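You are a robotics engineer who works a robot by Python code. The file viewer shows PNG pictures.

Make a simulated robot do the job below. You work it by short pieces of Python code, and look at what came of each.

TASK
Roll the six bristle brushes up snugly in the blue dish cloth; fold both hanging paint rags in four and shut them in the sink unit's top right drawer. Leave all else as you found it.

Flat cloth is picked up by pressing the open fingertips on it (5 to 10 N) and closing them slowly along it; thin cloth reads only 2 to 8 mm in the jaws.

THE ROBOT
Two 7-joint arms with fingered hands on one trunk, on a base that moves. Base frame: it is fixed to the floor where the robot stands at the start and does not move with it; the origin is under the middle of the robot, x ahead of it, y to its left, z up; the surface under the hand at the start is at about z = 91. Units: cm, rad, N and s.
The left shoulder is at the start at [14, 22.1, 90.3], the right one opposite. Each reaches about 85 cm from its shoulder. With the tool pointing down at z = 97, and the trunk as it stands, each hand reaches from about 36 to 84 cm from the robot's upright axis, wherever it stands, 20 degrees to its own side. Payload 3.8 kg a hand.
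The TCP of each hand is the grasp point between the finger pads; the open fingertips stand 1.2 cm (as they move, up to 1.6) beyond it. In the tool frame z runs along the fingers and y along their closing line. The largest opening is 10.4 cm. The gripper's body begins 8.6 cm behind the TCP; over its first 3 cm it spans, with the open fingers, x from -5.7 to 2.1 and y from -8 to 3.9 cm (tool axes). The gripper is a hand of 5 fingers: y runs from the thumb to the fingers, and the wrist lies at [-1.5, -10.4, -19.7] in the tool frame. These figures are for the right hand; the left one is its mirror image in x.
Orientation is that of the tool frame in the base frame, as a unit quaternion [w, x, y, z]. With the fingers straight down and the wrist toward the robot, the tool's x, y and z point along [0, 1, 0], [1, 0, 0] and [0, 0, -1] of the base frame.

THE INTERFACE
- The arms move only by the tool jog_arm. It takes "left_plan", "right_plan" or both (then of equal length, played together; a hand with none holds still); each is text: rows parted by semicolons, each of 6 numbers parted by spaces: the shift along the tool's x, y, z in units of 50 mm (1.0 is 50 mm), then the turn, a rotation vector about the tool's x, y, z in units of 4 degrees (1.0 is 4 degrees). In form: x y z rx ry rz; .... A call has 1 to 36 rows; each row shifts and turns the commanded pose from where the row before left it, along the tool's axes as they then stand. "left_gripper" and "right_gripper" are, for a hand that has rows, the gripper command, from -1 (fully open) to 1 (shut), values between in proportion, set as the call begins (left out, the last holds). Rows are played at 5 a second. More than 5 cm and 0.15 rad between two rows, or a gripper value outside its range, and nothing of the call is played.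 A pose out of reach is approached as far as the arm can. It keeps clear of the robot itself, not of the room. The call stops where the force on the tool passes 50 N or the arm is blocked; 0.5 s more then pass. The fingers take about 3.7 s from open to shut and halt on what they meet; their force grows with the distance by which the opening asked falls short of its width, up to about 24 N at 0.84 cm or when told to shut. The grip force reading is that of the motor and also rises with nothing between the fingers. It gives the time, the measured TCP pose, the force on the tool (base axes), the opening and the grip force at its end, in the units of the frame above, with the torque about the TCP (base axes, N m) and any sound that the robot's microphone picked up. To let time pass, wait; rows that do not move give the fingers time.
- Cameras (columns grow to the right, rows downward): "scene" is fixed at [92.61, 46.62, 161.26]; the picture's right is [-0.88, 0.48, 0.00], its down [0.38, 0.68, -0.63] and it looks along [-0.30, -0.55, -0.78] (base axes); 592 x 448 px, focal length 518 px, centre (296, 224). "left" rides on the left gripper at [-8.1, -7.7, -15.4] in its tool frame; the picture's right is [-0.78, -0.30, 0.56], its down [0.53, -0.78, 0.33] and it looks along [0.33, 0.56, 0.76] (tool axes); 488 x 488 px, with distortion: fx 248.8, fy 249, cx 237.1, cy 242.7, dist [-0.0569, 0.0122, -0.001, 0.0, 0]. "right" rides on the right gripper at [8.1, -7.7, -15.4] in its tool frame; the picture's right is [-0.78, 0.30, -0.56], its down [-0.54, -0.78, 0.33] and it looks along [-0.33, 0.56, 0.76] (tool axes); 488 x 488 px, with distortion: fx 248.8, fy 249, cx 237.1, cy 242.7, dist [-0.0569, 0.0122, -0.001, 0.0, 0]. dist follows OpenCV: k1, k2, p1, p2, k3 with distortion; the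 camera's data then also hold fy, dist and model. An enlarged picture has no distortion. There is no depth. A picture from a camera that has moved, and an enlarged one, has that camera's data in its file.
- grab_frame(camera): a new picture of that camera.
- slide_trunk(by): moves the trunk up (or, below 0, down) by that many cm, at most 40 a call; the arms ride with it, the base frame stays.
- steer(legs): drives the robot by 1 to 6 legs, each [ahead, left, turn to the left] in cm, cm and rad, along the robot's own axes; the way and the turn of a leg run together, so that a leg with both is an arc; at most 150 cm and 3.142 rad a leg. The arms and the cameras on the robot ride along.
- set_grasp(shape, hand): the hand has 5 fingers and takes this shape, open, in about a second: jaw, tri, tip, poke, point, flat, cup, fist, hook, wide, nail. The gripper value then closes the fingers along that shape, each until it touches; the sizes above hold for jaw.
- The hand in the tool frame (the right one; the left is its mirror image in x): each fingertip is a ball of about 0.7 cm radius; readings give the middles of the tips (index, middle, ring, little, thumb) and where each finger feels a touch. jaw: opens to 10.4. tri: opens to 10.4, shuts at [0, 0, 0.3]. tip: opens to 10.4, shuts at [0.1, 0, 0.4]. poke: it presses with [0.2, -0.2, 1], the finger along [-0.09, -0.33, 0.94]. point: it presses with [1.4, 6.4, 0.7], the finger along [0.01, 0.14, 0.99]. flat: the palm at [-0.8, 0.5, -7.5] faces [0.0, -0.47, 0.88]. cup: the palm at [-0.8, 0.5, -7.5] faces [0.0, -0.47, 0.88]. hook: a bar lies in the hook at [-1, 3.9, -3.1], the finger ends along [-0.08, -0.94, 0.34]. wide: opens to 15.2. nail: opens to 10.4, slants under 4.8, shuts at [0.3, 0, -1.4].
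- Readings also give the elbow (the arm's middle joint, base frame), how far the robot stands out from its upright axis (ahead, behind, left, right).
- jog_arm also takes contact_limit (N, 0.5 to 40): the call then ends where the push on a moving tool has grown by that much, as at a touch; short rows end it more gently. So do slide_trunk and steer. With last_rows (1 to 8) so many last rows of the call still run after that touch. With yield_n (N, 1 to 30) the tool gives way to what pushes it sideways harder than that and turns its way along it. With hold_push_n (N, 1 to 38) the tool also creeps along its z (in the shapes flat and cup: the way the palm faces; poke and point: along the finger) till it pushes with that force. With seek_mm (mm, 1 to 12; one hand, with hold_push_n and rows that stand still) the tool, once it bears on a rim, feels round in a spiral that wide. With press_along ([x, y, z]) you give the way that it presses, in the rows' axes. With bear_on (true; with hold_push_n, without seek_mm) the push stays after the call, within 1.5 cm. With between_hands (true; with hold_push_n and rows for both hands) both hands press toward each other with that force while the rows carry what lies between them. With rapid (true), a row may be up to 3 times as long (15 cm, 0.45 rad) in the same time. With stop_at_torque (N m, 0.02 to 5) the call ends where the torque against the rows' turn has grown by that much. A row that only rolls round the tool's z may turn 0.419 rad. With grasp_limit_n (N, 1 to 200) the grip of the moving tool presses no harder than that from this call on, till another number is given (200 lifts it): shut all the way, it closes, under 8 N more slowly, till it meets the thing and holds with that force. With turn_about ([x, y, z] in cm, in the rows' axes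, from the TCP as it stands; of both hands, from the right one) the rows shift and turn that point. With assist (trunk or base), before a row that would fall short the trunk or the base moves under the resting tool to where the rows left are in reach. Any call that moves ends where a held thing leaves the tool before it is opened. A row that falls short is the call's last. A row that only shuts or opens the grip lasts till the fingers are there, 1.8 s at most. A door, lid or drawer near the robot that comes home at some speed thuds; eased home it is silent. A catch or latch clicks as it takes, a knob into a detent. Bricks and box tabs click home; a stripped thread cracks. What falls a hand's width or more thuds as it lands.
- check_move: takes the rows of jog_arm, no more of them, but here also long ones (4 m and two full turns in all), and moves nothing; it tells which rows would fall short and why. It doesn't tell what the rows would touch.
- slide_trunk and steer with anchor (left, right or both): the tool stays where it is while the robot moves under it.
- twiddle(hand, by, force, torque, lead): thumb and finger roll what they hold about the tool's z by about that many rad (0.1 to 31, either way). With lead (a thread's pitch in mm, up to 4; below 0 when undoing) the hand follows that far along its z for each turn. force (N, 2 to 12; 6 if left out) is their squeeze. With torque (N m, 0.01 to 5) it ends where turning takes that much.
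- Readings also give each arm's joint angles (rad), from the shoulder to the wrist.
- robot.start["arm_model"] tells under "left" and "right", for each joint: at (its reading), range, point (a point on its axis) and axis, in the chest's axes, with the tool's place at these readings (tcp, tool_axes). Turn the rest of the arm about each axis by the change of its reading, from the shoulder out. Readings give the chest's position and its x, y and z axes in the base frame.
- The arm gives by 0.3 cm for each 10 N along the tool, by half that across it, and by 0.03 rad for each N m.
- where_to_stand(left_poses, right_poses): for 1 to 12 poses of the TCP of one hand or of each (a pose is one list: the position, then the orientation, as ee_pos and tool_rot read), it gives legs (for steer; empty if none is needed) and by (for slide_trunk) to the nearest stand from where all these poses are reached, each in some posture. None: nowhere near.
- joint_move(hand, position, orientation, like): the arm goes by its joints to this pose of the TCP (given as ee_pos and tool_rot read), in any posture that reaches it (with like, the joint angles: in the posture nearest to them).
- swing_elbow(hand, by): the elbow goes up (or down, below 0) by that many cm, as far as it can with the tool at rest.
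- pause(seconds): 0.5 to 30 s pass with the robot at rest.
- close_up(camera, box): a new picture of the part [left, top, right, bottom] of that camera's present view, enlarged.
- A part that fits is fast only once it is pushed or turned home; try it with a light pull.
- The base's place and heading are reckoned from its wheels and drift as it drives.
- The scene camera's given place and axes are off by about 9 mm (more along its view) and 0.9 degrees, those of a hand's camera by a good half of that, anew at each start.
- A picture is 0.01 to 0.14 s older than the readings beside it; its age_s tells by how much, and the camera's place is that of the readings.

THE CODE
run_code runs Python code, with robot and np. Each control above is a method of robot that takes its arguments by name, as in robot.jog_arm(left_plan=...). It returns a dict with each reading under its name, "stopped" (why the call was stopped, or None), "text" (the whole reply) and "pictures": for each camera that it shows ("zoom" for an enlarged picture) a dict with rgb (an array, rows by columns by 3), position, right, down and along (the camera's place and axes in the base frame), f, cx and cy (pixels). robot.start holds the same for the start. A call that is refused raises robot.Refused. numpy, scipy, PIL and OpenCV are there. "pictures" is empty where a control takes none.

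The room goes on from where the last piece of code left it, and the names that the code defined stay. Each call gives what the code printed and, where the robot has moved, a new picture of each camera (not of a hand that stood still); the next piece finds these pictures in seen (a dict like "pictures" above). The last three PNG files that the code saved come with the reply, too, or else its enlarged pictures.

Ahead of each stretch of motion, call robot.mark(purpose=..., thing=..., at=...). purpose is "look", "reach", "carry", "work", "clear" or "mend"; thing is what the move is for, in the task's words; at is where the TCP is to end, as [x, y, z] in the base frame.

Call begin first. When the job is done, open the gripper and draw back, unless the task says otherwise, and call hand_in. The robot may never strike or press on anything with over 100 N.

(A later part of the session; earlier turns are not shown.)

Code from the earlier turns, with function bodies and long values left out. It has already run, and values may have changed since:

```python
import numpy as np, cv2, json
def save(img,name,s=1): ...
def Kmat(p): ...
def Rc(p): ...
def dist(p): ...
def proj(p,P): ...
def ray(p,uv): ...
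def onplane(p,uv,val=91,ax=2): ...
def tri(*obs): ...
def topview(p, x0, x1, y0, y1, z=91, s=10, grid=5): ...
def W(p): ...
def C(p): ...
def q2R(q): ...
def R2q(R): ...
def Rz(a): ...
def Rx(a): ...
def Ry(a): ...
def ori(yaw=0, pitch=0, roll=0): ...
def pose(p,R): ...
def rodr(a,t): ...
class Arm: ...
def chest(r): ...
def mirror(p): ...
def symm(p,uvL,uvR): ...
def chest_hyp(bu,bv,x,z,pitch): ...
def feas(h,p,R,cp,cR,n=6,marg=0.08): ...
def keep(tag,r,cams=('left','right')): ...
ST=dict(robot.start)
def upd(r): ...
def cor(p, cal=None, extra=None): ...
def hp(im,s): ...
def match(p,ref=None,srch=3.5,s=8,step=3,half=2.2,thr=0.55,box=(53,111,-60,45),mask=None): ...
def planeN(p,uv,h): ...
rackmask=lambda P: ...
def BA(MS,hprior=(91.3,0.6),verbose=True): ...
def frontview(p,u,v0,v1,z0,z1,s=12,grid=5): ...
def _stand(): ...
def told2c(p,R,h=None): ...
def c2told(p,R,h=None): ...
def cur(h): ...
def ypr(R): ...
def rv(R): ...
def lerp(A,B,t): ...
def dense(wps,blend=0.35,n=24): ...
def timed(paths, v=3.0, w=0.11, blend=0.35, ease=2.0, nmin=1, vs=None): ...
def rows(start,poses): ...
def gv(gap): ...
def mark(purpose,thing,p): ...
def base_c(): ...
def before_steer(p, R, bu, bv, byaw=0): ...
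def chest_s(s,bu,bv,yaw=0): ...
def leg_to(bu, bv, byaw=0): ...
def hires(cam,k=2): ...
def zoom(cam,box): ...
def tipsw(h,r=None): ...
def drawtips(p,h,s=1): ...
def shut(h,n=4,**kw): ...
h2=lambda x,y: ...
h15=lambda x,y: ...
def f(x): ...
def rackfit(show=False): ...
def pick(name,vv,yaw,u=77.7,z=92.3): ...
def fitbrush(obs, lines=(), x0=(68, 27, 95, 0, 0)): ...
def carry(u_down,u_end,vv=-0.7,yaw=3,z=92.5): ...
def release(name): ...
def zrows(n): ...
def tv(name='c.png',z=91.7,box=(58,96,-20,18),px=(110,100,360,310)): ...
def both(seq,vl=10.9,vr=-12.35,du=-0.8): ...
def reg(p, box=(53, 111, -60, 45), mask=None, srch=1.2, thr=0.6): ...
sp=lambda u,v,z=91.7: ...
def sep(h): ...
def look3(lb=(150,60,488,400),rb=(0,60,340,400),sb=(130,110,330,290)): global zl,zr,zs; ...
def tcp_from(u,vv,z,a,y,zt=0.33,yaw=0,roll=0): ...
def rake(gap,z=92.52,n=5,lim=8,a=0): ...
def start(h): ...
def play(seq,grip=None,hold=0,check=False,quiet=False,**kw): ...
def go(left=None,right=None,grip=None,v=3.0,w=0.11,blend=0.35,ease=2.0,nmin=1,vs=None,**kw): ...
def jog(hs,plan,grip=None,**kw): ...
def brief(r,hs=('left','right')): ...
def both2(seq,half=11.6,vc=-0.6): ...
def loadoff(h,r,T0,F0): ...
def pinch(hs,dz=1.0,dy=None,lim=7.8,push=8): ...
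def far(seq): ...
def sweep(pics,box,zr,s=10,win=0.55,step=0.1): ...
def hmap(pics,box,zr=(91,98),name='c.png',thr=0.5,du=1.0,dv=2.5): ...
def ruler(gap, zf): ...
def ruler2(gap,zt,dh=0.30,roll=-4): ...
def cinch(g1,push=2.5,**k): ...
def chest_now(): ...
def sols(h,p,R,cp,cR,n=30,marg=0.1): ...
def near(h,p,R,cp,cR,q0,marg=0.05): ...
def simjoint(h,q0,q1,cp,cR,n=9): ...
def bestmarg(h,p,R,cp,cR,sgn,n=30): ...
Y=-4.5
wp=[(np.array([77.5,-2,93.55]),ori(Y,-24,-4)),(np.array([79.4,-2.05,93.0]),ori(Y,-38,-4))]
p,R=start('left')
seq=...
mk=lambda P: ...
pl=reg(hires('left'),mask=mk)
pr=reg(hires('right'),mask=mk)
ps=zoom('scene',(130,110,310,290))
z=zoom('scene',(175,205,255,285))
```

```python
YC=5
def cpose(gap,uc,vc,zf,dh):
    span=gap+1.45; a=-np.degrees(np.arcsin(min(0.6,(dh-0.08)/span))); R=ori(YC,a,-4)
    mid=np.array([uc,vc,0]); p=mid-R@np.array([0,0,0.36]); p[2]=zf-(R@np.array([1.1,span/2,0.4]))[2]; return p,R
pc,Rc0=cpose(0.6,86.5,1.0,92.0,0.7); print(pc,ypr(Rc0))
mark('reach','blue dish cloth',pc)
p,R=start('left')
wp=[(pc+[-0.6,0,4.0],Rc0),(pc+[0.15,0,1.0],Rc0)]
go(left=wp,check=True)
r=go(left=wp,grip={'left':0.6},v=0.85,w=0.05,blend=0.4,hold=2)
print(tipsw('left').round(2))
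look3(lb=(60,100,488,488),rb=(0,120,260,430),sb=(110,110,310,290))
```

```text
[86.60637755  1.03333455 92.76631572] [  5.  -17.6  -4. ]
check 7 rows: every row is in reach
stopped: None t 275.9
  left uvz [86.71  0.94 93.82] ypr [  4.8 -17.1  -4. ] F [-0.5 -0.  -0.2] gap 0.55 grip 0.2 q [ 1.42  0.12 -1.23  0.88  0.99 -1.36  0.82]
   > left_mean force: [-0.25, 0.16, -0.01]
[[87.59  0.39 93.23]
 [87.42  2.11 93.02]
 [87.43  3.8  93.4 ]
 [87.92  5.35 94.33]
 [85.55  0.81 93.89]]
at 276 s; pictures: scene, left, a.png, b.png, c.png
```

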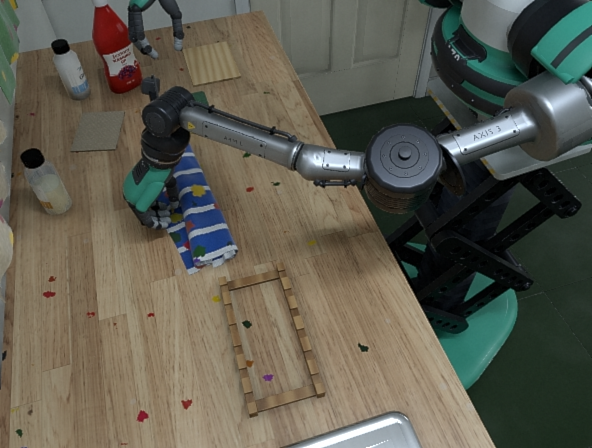

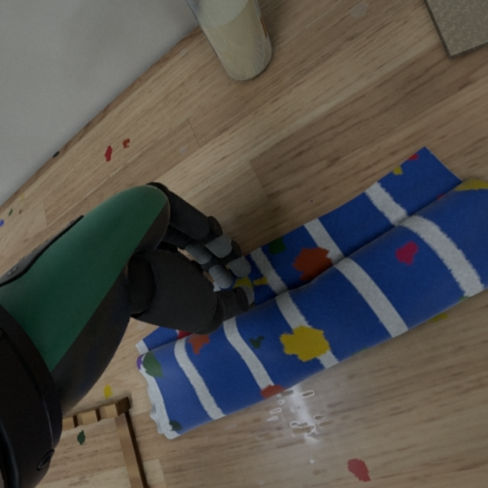

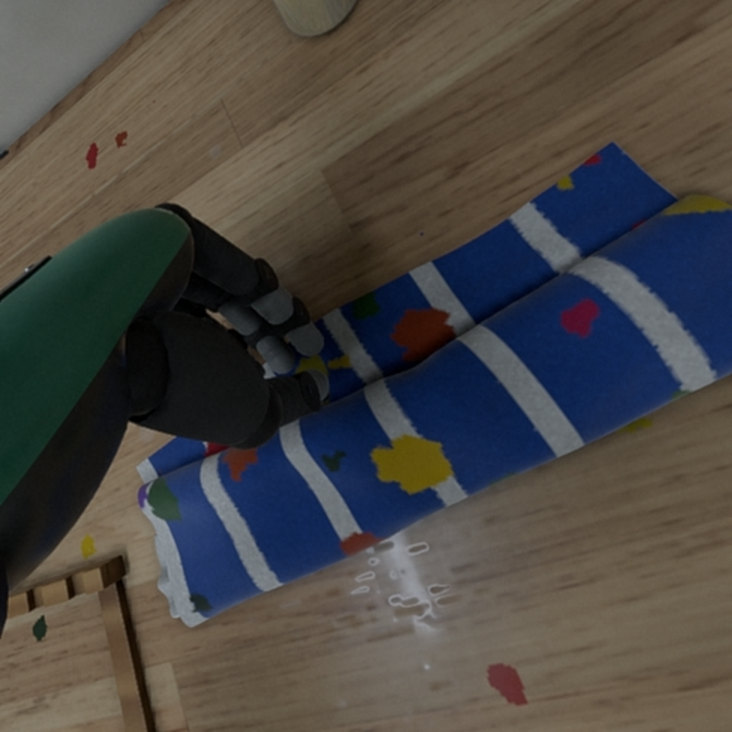

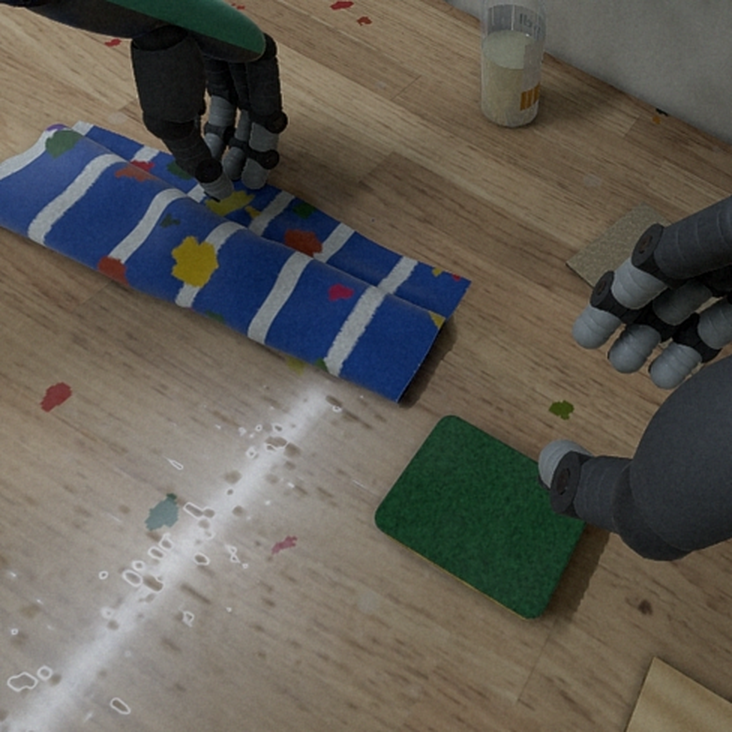

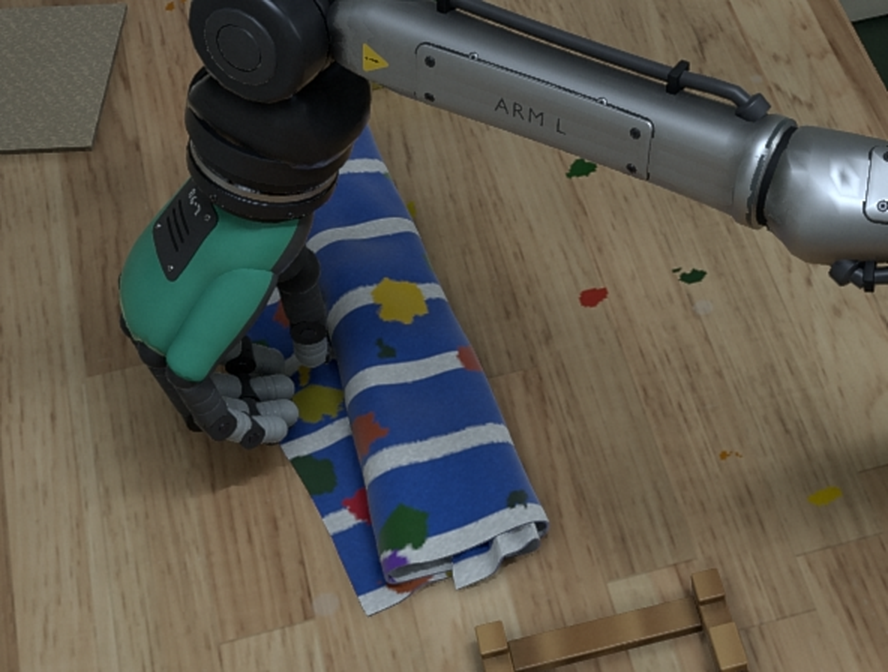

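```python
mark('work','blue dish cloth',(86.9,1,92.6))
p,R=start('left'); pc2=pc+[-0.12,0,0]
r=play({'left':[(pc2+[0.05,0,0.5],Rc0),(pc2+[0,0,0.15],Rc0),(pc2,Rc0)]},hold=3,hold_push_n=3)
T=tipsw('left'); print(T[[0,1,2,4]].round(2))
def spread(g1,ushift=0.0,push=3,dh=0.7):
    g0=ST['left_finger_gap']; p0,R0_=cur('left'); T=tipsw('left'); uc=(T[1]+T[4])[0]/2
    a0=cpose(g0,uc,p0[1],T[1][2],dh)[0]; n=max(2,int(round((g1-g0)/0.56)))
    seq=[(p0,R0_)]
    for i in range(n):
        t=(i+1)/n; a,Ra=cpose(g0+(g1-g0)*t,uc+ushift*t,p0[1],T[1][2],dh); seq.append((p0+a-a0,Ra))
    r=play({'left':seq},grip={'left':g1},hold=3,hold_push_n=push,grasp_limit_n=12); print(tipsw('left')[[0,1,2,4]].round(2)); return r
r=spread(3.6,0.5)
look3(lb=(60,100,488,488),rb=(0,120,260,430),sb=(110,110,310,290))
```

```text
stopped: None t 277.6
  left uvz [86.31  0.97 92.44] ypr [  4.8 -16.9  -4.1] F [ 0.6 -0.1  4.1] gap 0.58 grip 0.1 q [ 1.39  0.14 -1.24  0.92  0.97 -1.34  0.83]
   > left_mean force: [0.5, 0.31, 2.96]
[[87.19  0.42 91.85]
 [86.98  2.21 91.68]
 [87.03  3.83 92.02]
 [85.14  0.84 92.51]]
stopped: None t 280.3
  left uvz [86.78  1.   92.57] ypr [ 4.9 -7.3 -4. ] F [-0.5  0.6  3.6] gap 3.72 grip 0.1 q [ 1.35  0.23 -1.28  1.13  0.82 -1.28  1.  ]
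   > left_mean force: [0.23, 0.46, 3.3]
[[89.25  0.58 91.96]
 [89.01  2.21 91.77]
 [88.98  3.91 92.02]
 [83.98  0.78 92.64]]
at 280 s; pictures: scene, left, a.png, b.png, c.png
```

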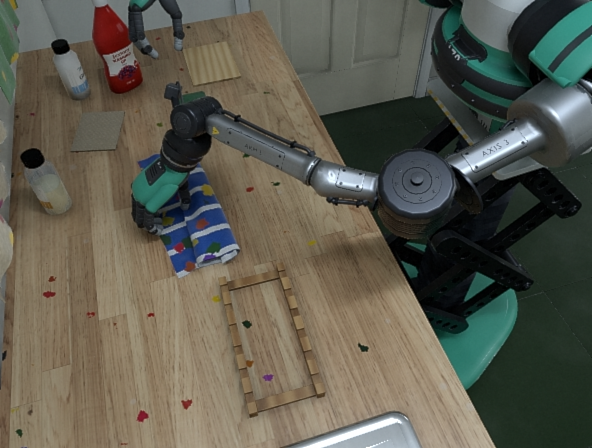

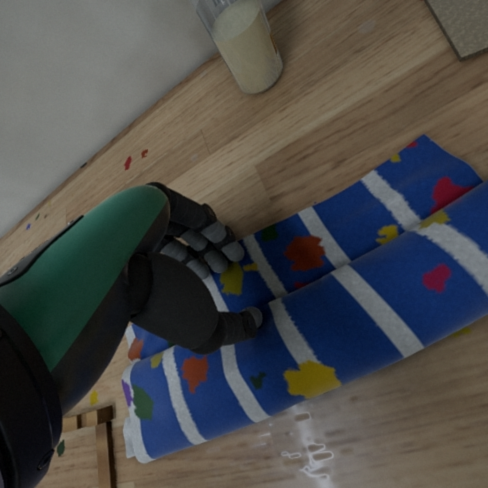

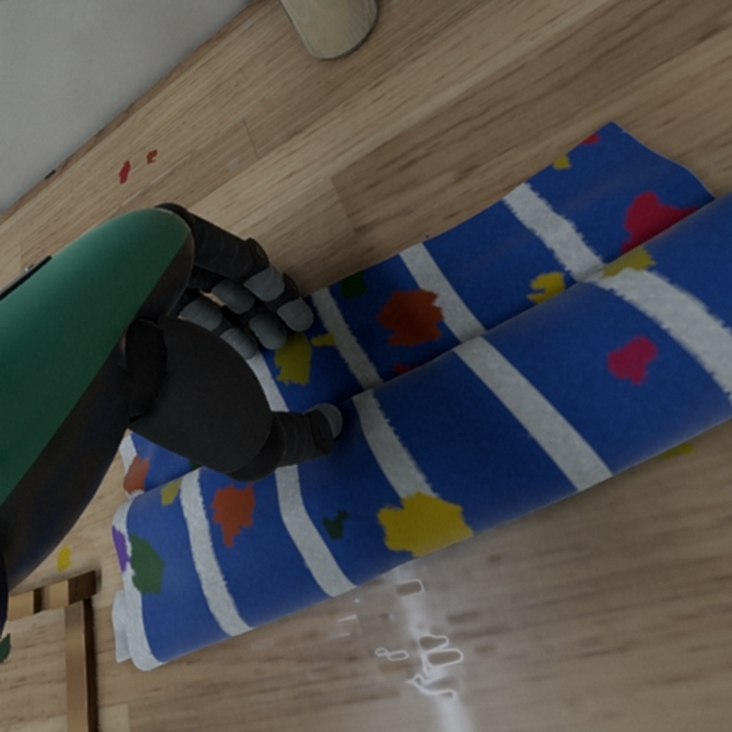

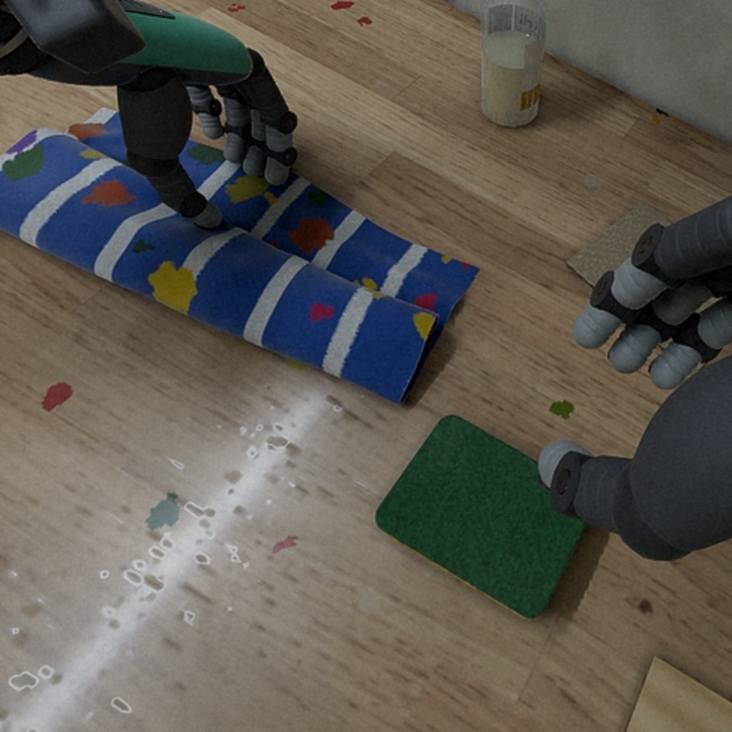

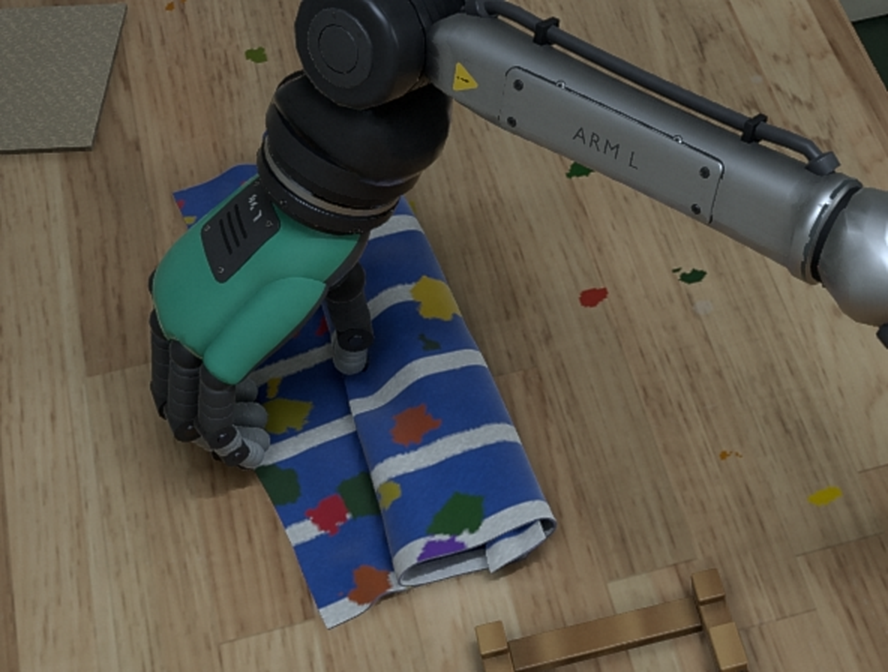

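```python
pl=reg(hires('left'),mask=mk); pr=reg(hires('right'),mask=mk); ps=zoom('scene',(130,110,310,290))
Zm,Q=hmap([ps,pl,pr],(74,94,-18,17),zr=(91,96),name='a.png',du=0.6,dv=2,thr=0.4)
zs=tv('c.png',z=91.5,box=(70,98,-20,20))
z=zoom('scene',(175,205,255,285)); save(z['rgb'],'b.png',1.6)
```

```text
left 58 med 0.017 shift [ 0.06  0.07 -0.01] [-0.15  0.12  0.02]
right 119 med 0.025 shift [ 0.2   0.34 -0.08] [-0.06  0.23 -0.09]
at 280 s; pictures: a.png, c.png, b.png
```

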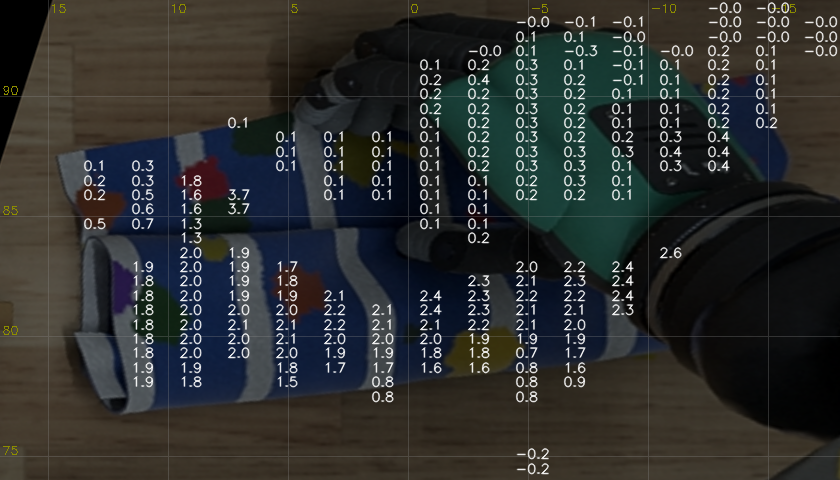

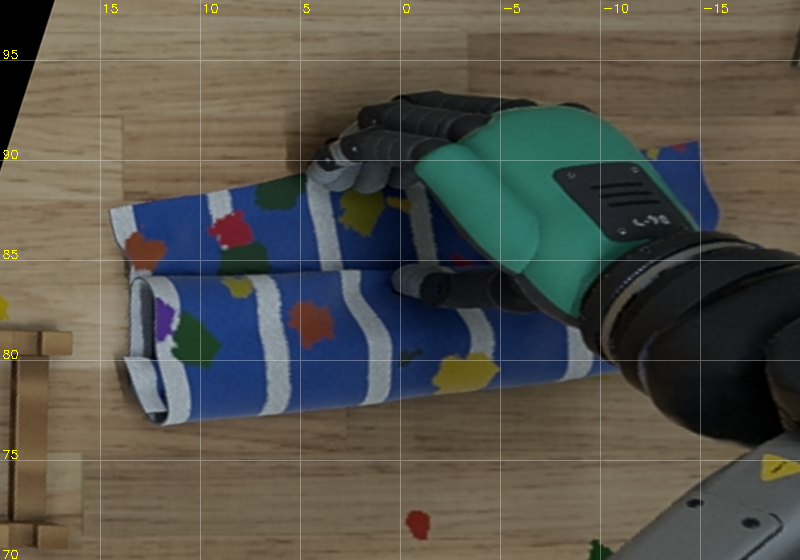

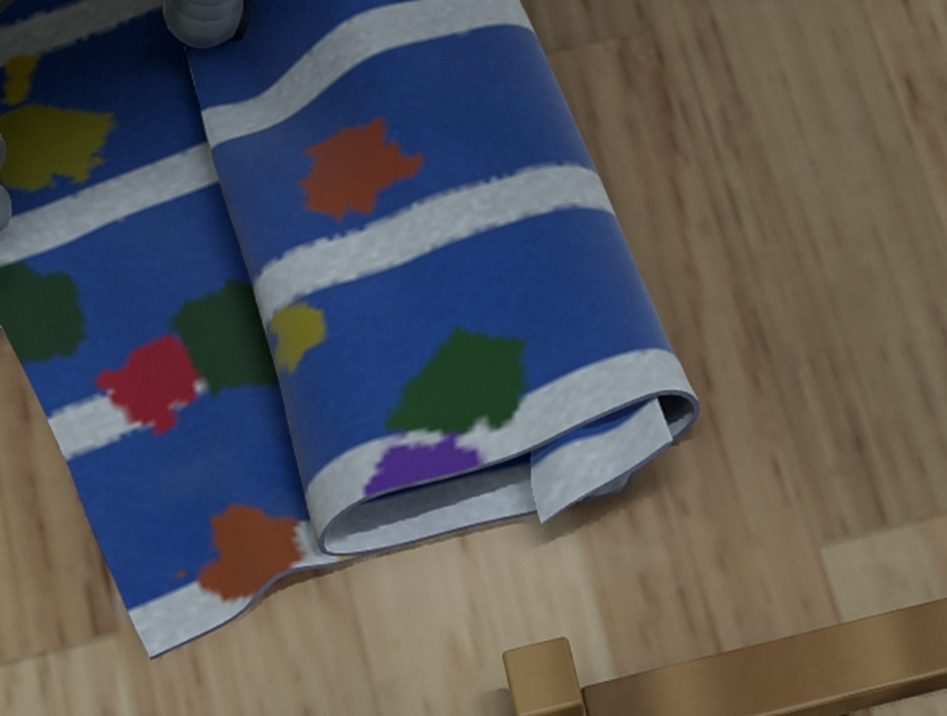

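```python
p,R=cur('left'); Rs_=ori(5,0.8,-4)
PS=np.array([76.95,-2.0,94.6])
mark('reach','blue dish cloth',PS-[0,0,0.6])
wp=[(p+[0,0,3.6],R),(PS+[0.4,0,1.6],Rs_),(PS,Rs_)]
r=go(left=wp,v=2.0,blend=0.35)
r=play({'left':[(PS-[0,0,z],Rs_) for z in (0.2,0.4,0.55)]},hold=3,hold_push_n=2)
print(tipsw('left')[[0,1,2,4]].round(2))
look3(lb=(60,100,488,488),rb=(0,120,260,430),sb=(110,110,310,290))
```

```text
stopped: None t 282.8
  left uvz [76.91 -2.04 94.42] ypr [ 5.   0.5 -4.1] F [-0.3 -0.2  0. ] gap 3.67 grip 0.0 q [ 1.29  0.38 -1.34  1.7   0.62 -1.48  1.36]
stopped: None t 284.4
  left uvz [76.99 -2.08 93.49] ypr [ 5.   0.5 -4.1] F [-0.7 -0.2  0.6] gap 3.65 grip 0.0 q [ 1.28  0.38 -1.35  1.69  0.6  -1.47  1.36]
   > left_mean force: [-0.59, -0.09, 0.32]
[[79.52 -2.46 93.21]
 [79.44 -0.81 93.07]
 [79.21  0.85 93.26]
 [74.46 -2.39 93.15]]
at 285 s; pictures: scene, left, a.png, b.png, c.png
```

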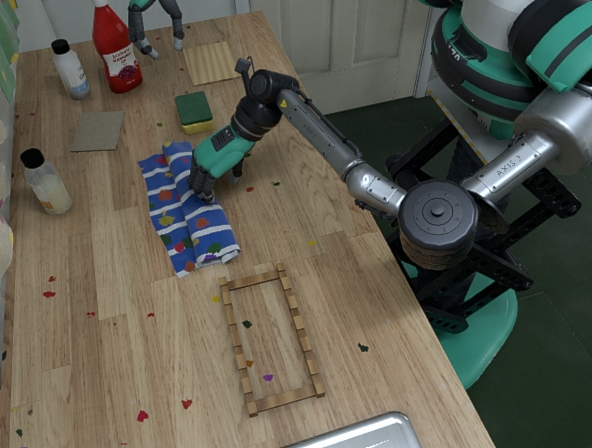

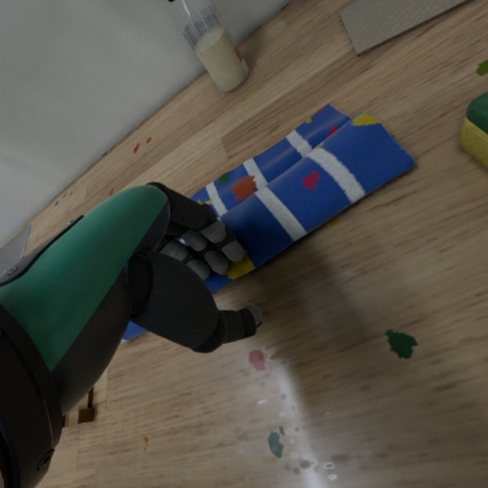

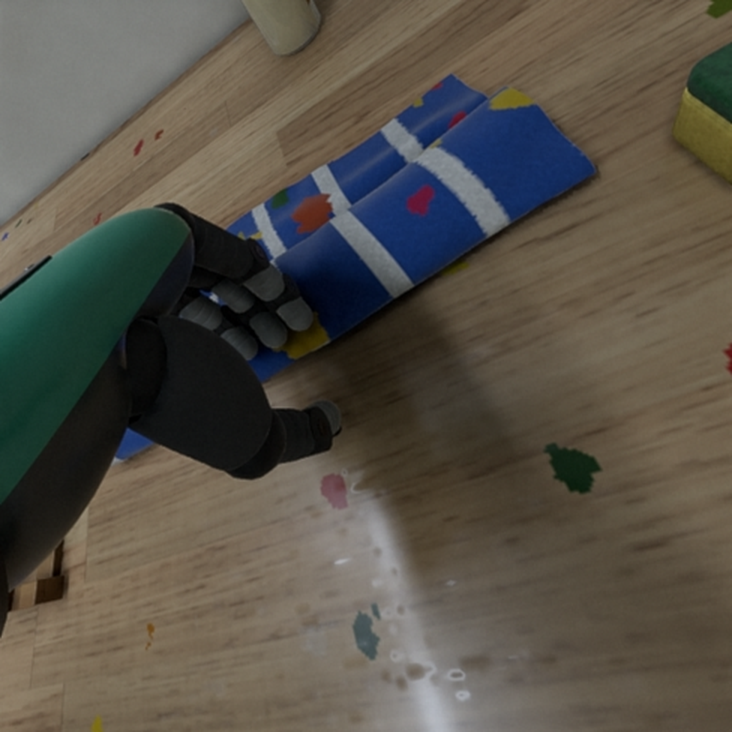

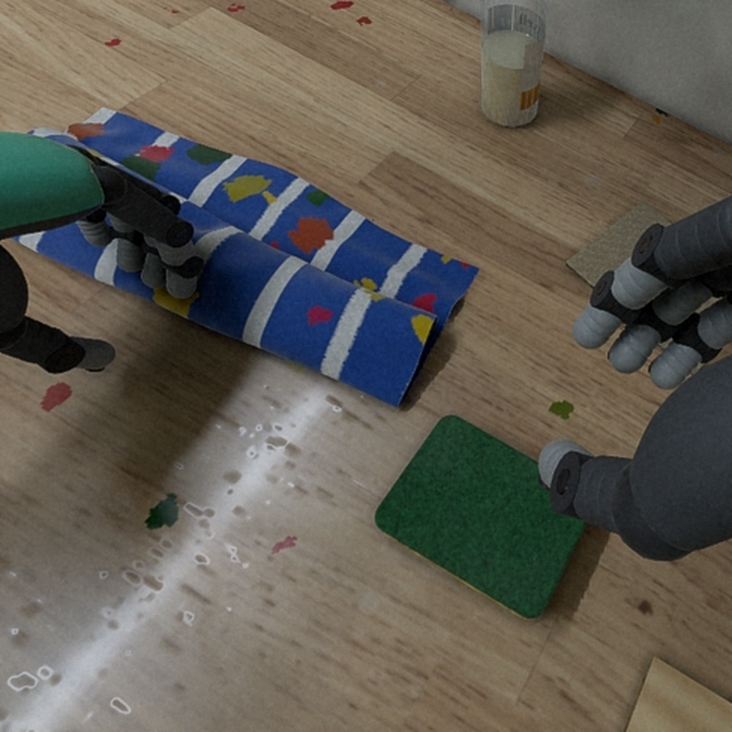

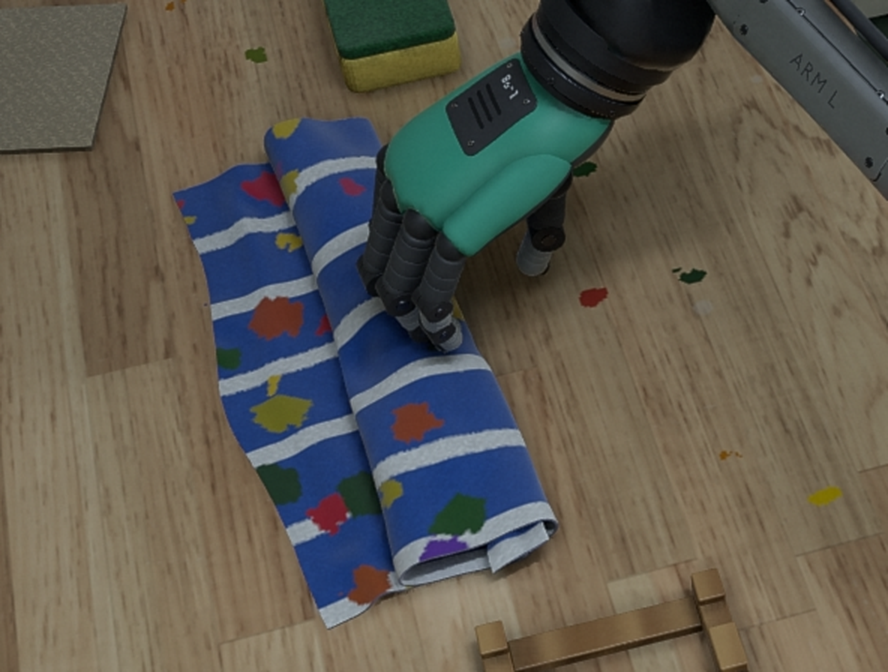

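```python
p,R=cur('left'); e=Rz(5)@np.array([1.,0,0])
mark('work','blue dish cloth',p+e*7.5+[0,0,0.6])
xs=np.arange(1,13)*0.6; 
seq=[(p+e*x+[0,0,0.55*min(1,x/1.8)],Rs_) for x in xs]
r=play({'left':seq},hold=1,hold_push_n=1.8)
print(tipsw('left')[[0,1,2,4]].round(2))
look3(lb=(60,100,488,488),rb=(0,120,260,430),sb=(110,110,310,290))
```

```text
stopped: None t 287.7
  left uvz [84.13 -1.5  93.44] ypr [ 5.2  1.  -3.8] F [-1.  -0.2  0.7] gap 3.67 grip 0.1 q [ 1.31  0.27 -1.31  1.38  0.63 -1.33  1.21]
[[86.67 -1.87 93.18]
 [86.58 -0.22 93.05]
 [86.34  1.44 93.25]
 [81.61 -1.82 93.08]]
at 288 s; pictures: scene, left, a.png, b.png, c.png
```

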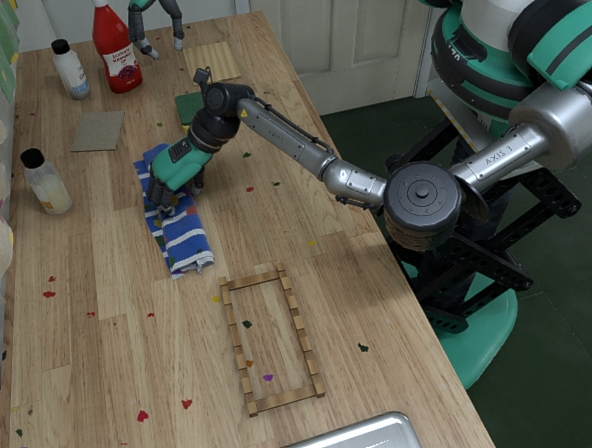

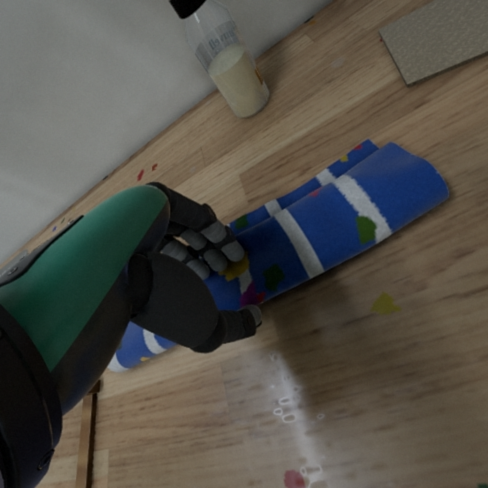

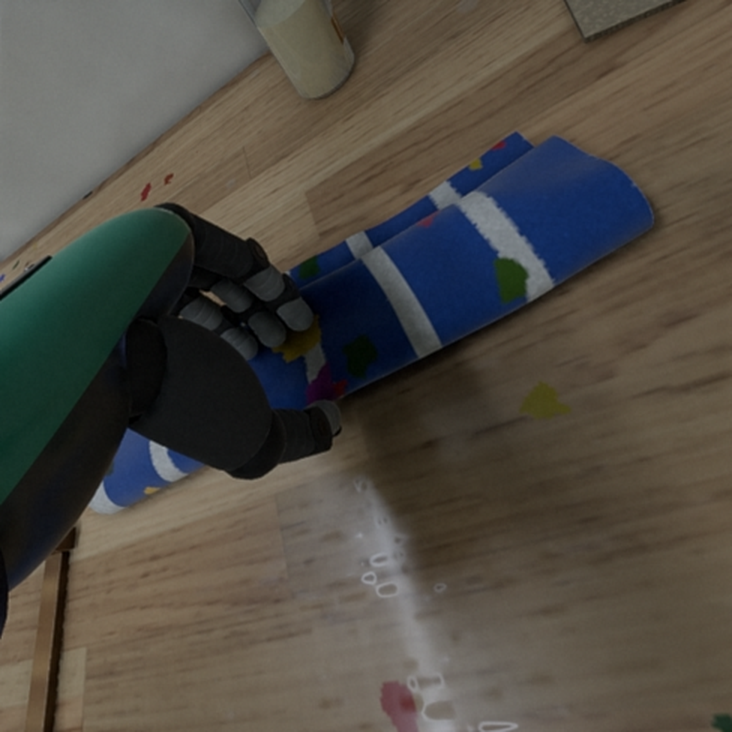

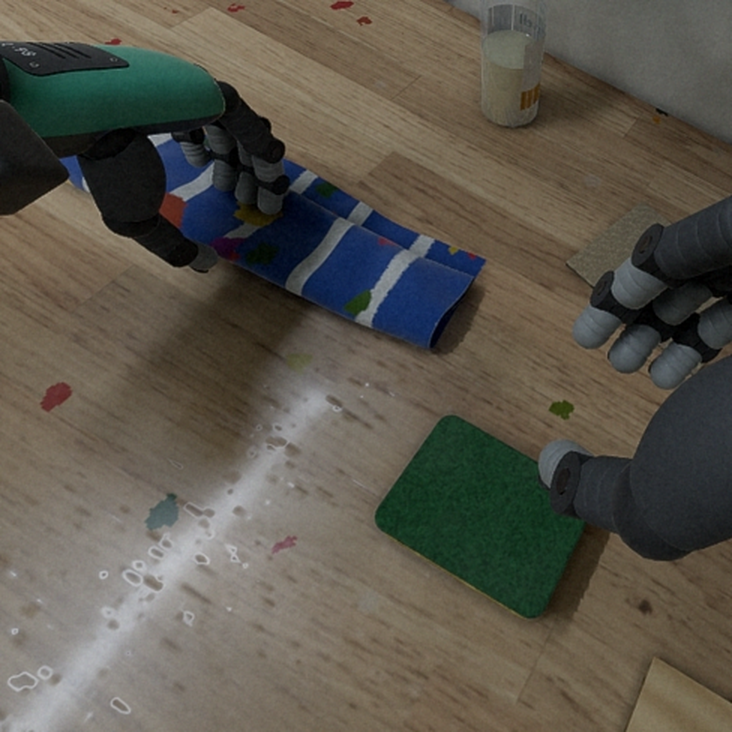

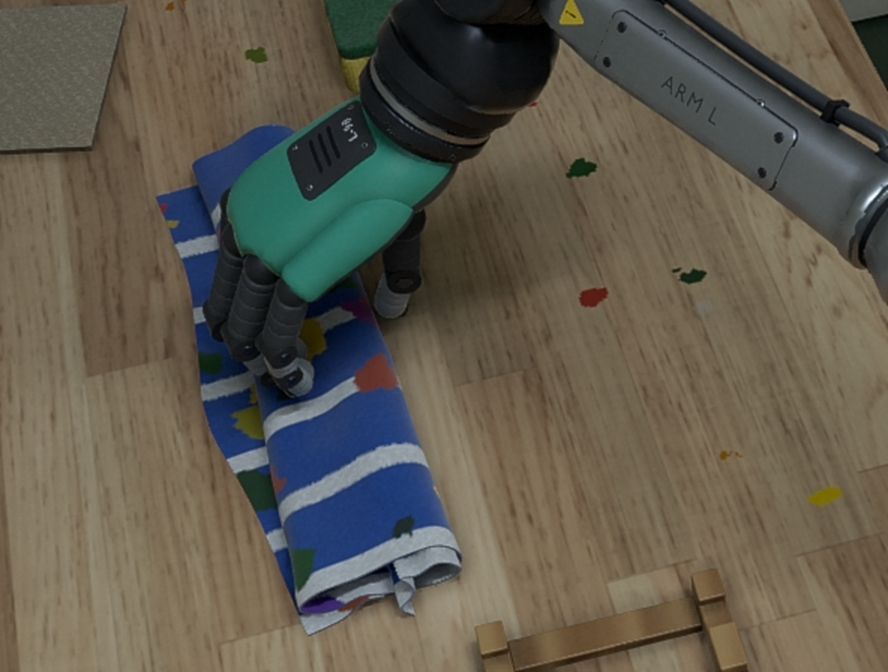

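```python
mk=lambda P:rackmask(P) or (78<P[0]<97 and -18.5<P[1]<18)
pl=reg(hires('left'),mask=mk); pr=reg(hires('right'),mask=mk); ps=zoom('scene',(130,110,310,290))
Zm,Q=hmap([ps,pl,pr],(77,95,-18,17),zr=(91,96),name='a.png',du=0.6,dv=2,thr=0.4)
zs=tv('c.png',z=92.3,box=(72,98,-20,20))
z=zoom('scene',(160,205,240,285)); save(z['rgb'],'b.png',1.6)
```

```text
left 46 med 0.015 shift [ 0.1   0.13 -0.  ] [-0.21  0.13  0.01]
right 124 med 0.021 shift [ 0.19  0.34 -0.08] [-0.06  0.24 -0.1 ]
at 288 s; pictures: a.png, c.png, b.png
```

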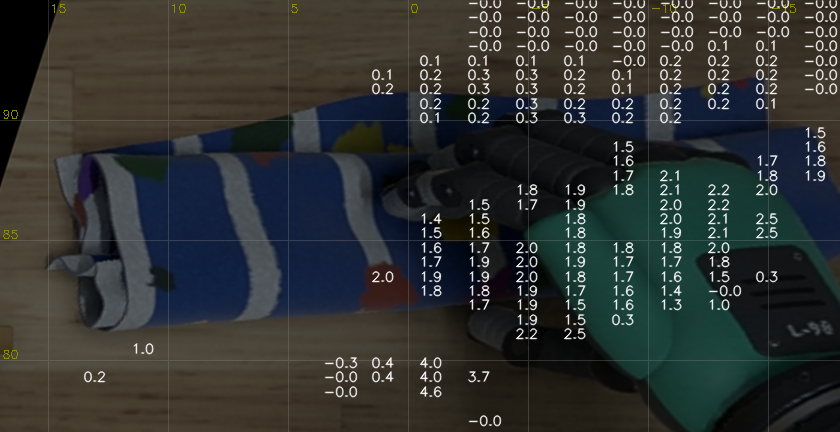

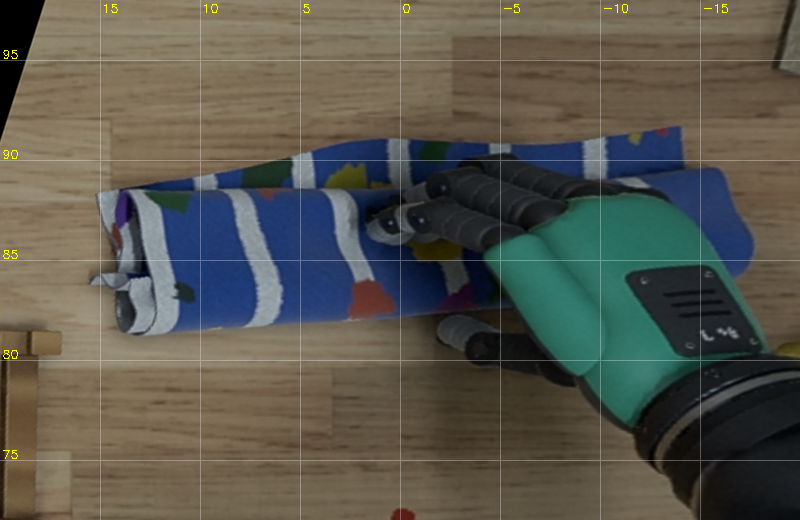

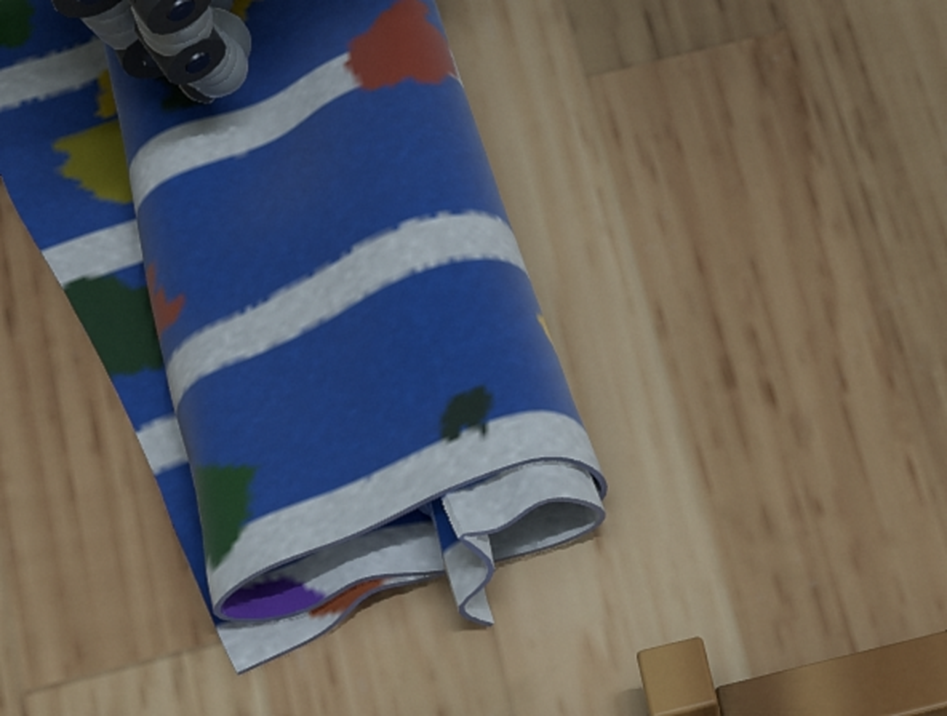

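```python
p,R=cur('left'); T=tipsw('left'); fm=T[1].copy(); ft=np.array(ST['left_fingertips'][1])
mark('work','blue dish cloth',p+e*9.6+[0,0,0.3])
seq=[]
for x in np.arange(1,17)*0.6:
    k=min(1,x/1.8); Rk=ori(5,0.8-7.5*k,-4); seq.append((fm+e*x+[0,0,0.1*k]-Rk@ft,Rk))
r=play({'left':seq},hold=1,hold_push_n=1.6)
print(tipsw('left')[[0,1,2,4]].round(2))
look3(lb=(60,100,488,488),rb=(0,90,300,400),sb=(90,110,290,290))
```

```text
stopped: None t 291.3
  left uvz [93.56 -0.69 93.12] ypr [ 4.9 -6.9 -4.1] F [-0.7 -0.5  1.2] gap 3.6 grip 0.0 q [ 1.5  -0.23 -1.16  0.21  0.88 -1.03  0.6 ]
[[96.03 -1.11 92.53]
 [95.95  0.54 92.38]
 [95.77  2.21 92.58]
 [91.   -0.97 93.11]]
at 292 s; pictures: scene, left, a.png, b.png, c.png
```

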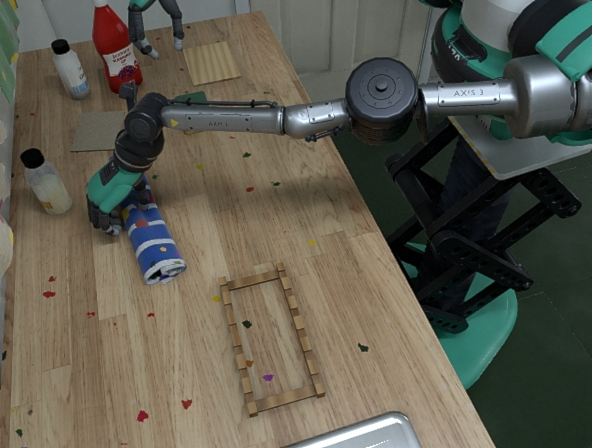

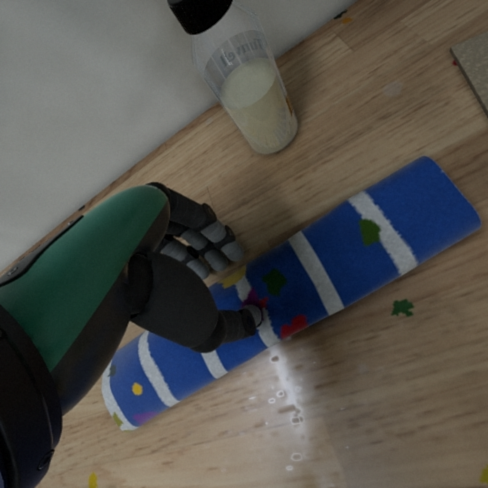

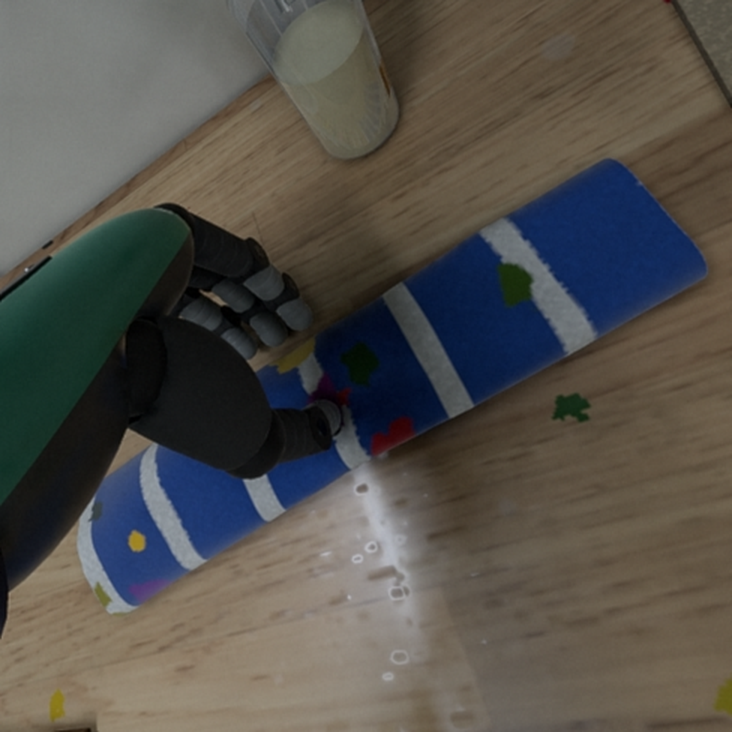

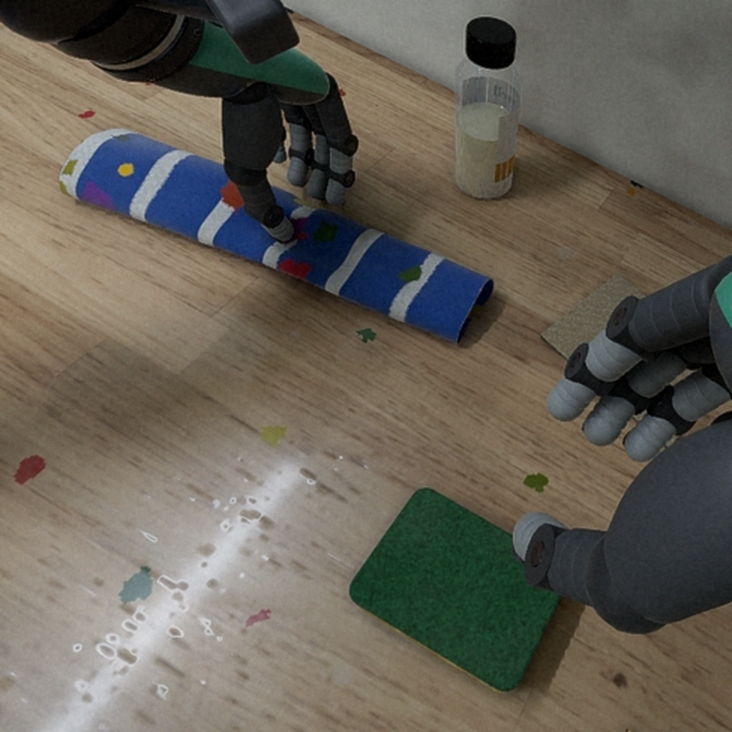

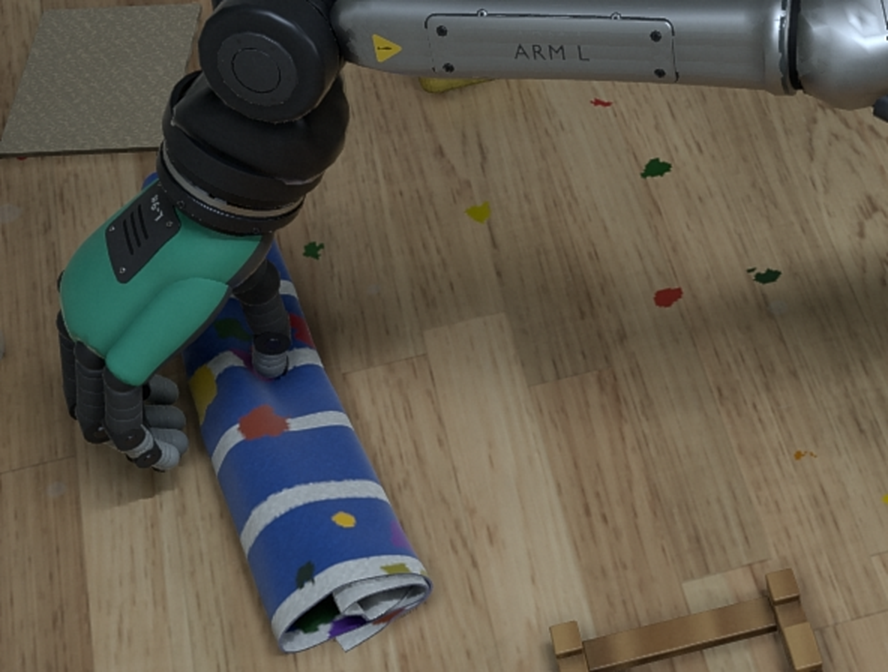

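```python
mk=lambda P:rackmask(P) or (84<P[0]<99 and -18.5<P[1]<18)
pl=reg(hires('left'),mask=mk); pr=reg(hires('right'),mask=mk); ps=zoom('scene',(90,120,270,300))
Zm,Q=hmap([ps,pl,pr],(84,99,-18,17),zr=(91,96),name='a.png',du=0.6,dv=2,thr=0.4)
z=zoom('scene',(130,235,200,295)); save(z['rgb'],'b.png',1.6)
z2=zoom('right',(165,190,225,250)); save(z2['rgb'],'c.png',1.3)
```

```text
left 17 med 0.043 shift [0.05 0.02 0.02] [-0.1   0.    0.11]
right 42 med 0.046 shift [ 0.15  0.32 -0.1 ] [-0.03  0.16 -0.05]
at 292 s; pictures: a.png, b.png, c.png
```

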